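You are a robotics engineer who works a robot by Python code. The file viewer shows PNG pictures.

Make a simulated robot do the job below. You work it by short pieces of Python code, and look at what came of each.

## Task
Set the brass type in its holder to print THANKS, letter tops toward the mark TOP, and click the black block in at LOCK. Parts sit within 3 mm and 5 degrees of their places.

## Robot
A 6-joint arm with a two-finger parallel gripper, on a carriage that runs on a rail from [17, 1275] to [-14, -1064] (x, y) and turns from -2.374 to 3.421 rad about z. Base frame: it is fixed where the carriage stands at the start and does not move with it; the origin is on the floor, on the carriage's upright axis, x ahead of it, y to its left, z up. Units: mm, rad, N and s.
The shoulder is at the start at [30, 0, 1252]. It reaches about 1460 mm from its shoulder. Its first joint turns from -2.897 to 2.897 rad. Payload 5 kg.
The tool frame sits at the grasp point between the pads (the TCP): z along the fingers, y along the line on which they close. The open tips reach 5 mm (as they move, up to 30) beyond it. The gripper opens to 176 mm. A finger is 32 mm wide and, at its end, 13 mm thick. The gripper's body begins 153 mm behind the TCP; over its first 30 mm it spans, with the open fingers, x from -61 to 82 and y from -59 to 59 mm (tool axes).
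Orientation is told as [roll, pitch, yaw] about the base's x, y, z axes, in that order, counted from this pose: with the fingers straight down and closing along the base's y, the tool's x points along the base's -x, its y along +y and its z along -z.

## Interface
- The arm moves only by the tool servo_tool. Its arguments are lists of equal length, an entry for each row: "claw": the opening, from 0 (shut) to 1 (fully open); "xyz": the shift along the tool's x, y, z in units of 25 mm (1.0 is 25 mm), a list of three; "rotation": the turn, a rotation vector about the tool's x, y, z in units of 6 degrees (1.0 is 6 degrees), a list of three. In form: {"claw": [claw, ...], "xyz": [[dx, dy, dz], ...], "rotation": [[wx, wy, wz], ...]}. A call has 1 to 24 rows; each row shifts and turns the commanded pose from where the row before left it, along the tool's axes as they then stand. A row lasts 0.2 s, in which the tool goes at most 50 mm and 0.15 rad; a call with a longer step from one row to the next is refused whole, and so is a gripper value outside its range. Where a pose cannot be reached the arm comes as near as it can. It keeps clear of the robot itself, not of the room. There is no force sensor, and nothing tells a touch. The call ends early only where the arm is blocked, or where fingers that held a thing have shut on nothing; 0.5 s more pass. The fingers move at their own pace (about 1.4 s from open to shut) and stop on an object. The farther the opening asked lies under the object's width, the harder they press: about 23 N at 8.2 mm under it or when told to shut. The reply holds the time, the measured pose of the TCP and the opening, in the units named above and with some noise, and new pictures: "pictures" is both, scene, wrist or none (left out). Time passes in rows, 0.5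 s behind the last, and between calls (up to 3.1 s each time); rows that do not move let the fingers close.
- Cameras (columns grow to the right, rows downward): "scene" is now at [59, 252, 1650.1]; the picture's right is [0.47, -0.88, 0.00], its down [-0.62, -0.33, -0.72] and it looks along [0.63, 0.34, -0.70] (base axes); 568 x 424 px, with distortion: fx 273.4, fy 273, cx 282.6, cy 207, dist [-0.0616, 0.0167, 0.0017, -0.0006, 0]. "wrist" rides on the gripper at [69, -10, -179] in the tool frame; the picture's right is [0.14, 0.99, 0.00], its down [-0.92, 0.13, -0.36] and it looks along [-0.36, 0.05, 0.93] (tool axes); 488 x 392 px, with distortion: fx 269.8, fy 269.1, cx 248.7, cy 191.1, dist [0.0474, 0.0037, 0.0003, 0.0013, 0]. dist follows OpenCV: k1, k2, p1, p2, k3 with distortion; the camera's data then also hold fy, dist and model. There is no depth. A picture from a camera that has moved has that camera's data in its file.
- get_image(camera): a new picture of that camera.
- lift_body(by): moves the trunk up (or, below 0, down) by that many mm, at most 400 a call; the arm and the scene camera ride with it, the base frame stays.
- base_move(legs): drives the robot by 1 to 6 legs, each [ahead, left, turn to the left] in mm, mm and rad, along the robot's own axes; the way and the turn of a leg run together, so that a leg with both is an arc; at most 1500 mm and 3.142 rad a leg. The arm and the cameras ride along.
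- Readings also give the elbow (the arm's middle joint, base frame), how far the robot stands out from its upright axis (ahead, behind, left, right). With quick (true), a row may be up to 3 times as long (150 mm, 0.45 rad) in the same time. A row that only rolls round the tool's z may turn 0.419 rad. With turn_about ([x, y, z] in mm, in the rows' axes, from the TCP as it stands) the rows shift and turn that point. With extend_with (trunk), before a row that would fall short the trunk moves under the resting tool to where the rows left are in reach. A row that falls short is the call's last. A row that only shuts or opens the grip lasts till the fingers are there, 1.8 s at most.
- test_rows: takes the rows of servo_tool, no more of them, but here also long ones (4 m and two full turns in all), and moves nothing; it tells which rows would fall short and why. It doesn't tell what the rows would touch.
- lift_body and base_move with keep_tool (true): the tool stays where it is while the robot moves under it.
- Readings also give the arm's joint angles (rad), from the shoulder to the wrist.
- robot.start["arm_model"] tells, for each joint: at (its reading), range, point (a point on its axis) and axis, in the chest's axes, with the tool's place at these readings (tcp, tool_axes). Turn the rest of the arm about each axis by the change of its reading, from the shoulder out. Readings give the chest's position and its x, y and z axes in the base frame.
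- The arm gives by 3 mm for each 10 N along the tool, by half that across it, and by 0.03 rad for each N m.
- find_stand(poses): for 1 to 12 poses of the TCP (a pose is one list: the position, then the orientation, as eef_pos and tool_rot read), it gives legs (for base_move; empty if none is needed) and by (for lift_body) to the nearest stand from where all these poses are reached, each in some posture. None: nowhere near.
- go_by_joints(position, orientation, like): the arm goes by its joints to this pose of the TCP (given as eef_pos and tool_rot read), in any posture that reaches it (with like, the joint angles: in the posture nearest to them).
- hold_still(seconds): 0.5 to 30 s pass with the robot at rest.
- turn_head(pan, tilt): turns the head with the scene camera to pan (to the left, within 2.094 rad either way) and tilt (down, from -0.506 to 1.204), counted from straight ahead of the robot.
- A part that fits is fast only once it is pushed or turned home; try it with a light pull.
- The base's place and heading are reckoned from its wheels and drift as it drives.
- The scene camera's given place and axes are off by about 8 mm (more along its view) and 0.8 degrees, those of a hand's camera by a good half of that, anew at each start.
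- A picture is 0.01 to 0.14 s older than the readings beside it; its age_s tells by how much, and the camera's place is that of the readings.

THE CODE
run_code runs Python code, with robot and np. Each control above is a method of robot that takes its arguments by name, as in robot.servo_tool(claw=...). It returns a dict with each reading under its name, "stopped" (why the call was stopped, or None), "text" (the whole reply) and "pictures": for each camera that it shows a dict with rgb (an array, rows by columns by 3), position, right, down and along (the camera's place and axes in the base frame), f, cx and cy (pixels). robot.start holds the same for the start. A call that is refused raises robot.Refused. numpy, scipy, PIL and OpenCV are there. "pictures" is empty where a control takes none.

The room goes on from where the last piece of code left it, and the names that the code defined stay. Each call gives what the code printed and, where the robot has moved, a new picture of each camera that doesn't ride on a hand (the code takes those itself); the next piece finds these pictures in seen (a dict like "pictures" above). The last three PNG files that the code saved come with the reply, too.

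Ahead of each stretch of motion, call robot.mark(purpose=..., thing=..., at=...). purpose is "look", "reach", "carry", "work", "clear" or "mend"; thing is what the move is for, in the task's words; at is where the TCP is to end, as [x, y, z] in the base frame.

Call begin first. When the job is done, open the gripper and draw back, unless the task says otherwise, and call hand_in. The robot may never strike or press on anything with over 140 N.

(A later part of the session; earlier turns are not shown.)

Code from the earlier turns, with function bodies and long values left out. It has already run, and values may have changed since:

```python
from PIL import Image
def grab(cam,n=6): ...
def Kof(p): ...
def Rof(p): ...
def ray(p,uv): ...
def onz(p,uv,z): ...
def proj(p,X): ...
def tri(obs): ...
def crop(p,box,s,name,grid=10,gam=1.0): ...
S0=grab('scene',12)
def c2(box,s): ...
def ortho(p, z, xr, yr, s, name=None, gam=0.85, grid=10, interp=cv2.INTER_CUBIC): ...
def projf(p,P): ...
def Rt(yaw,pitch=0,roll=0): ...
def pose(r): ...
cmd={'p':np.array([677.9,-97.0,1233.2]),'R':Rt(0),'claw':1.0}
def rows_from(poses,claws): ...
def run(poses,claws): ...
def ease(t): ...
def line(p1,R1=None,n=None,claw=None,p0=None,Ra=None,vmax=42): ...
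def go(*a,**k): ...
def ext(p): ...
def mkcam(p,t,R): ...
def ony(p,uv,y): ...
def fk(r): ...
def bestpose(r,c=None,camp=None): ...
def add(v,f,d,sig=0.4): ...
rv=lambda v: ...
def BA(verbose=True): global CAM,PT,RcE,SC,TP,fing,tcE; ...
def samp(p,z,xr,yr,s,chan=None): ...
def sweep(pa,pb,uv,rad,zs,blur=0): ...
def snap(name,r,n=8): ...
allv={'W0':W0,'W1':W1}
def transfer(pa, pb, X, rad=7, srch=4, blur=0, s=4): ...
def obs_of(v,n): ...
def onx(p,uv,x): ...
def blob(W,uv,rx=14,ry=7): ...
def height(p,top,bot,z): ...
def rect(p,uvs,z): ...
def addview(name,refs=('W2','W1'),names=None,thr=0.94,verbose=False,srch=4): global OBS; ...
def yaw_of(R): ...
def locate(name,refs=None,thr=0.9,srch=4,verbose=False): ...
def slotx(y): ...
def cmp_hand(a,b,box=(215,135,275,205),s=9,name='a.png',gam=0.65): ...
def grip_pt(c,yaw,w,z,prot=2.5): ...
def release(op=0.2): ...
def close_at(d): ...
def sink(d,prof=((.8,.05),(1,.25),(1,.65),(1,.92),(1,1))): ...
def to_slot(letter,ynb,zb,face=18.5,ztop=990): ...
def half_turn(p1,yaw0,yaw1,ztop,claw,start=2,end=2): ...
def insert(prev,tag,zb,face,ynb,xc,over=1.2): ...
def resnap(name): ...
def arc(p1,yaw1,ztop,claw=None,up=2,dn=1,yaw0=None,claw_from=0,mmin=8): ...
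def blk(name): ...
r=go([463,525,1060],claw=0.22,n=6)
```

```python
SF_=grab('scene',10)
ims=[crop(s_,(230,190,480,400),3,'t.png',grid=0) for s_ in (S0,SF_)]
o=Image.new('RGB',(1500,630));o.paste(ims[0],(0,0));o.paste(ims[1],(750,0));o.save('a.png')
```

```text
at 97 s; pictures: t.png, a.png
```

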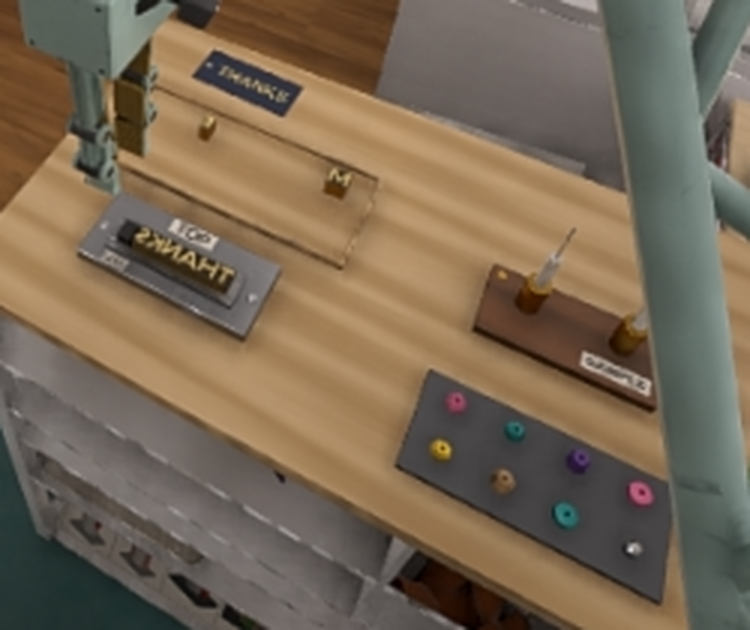

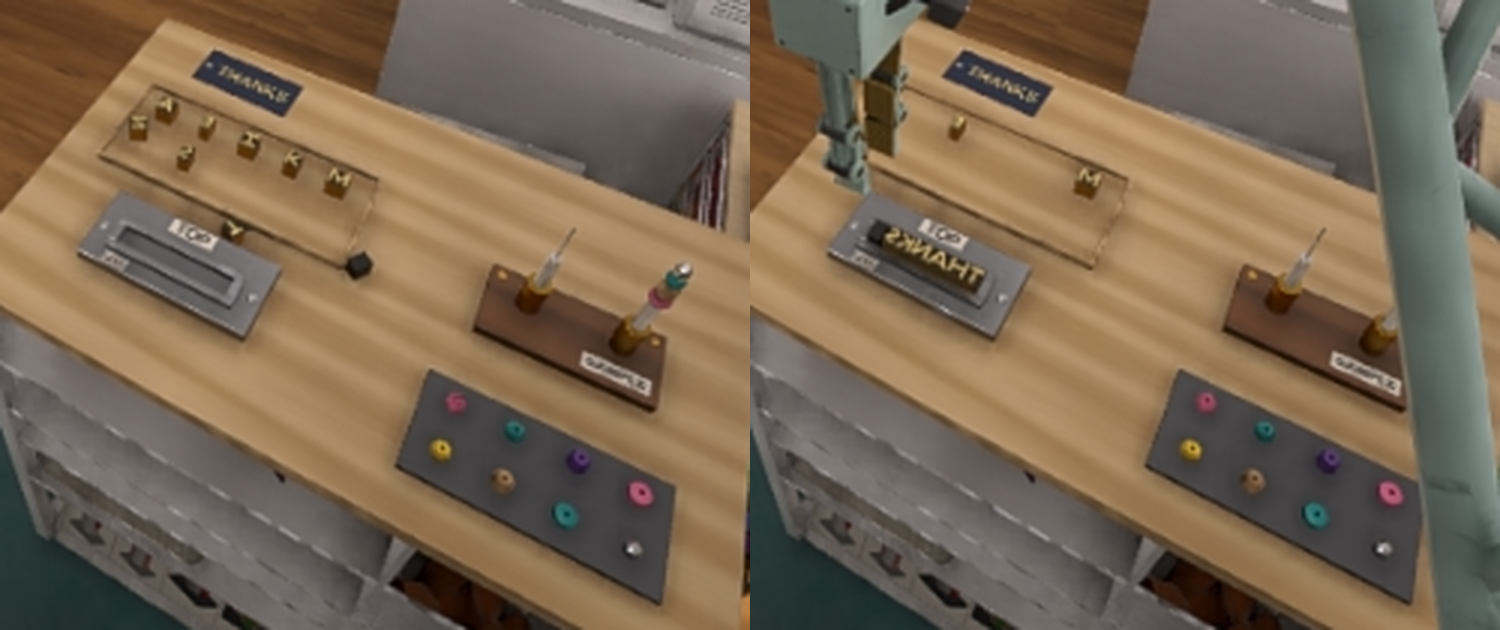

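Request:
hand_in()

```text
Handed in.
```

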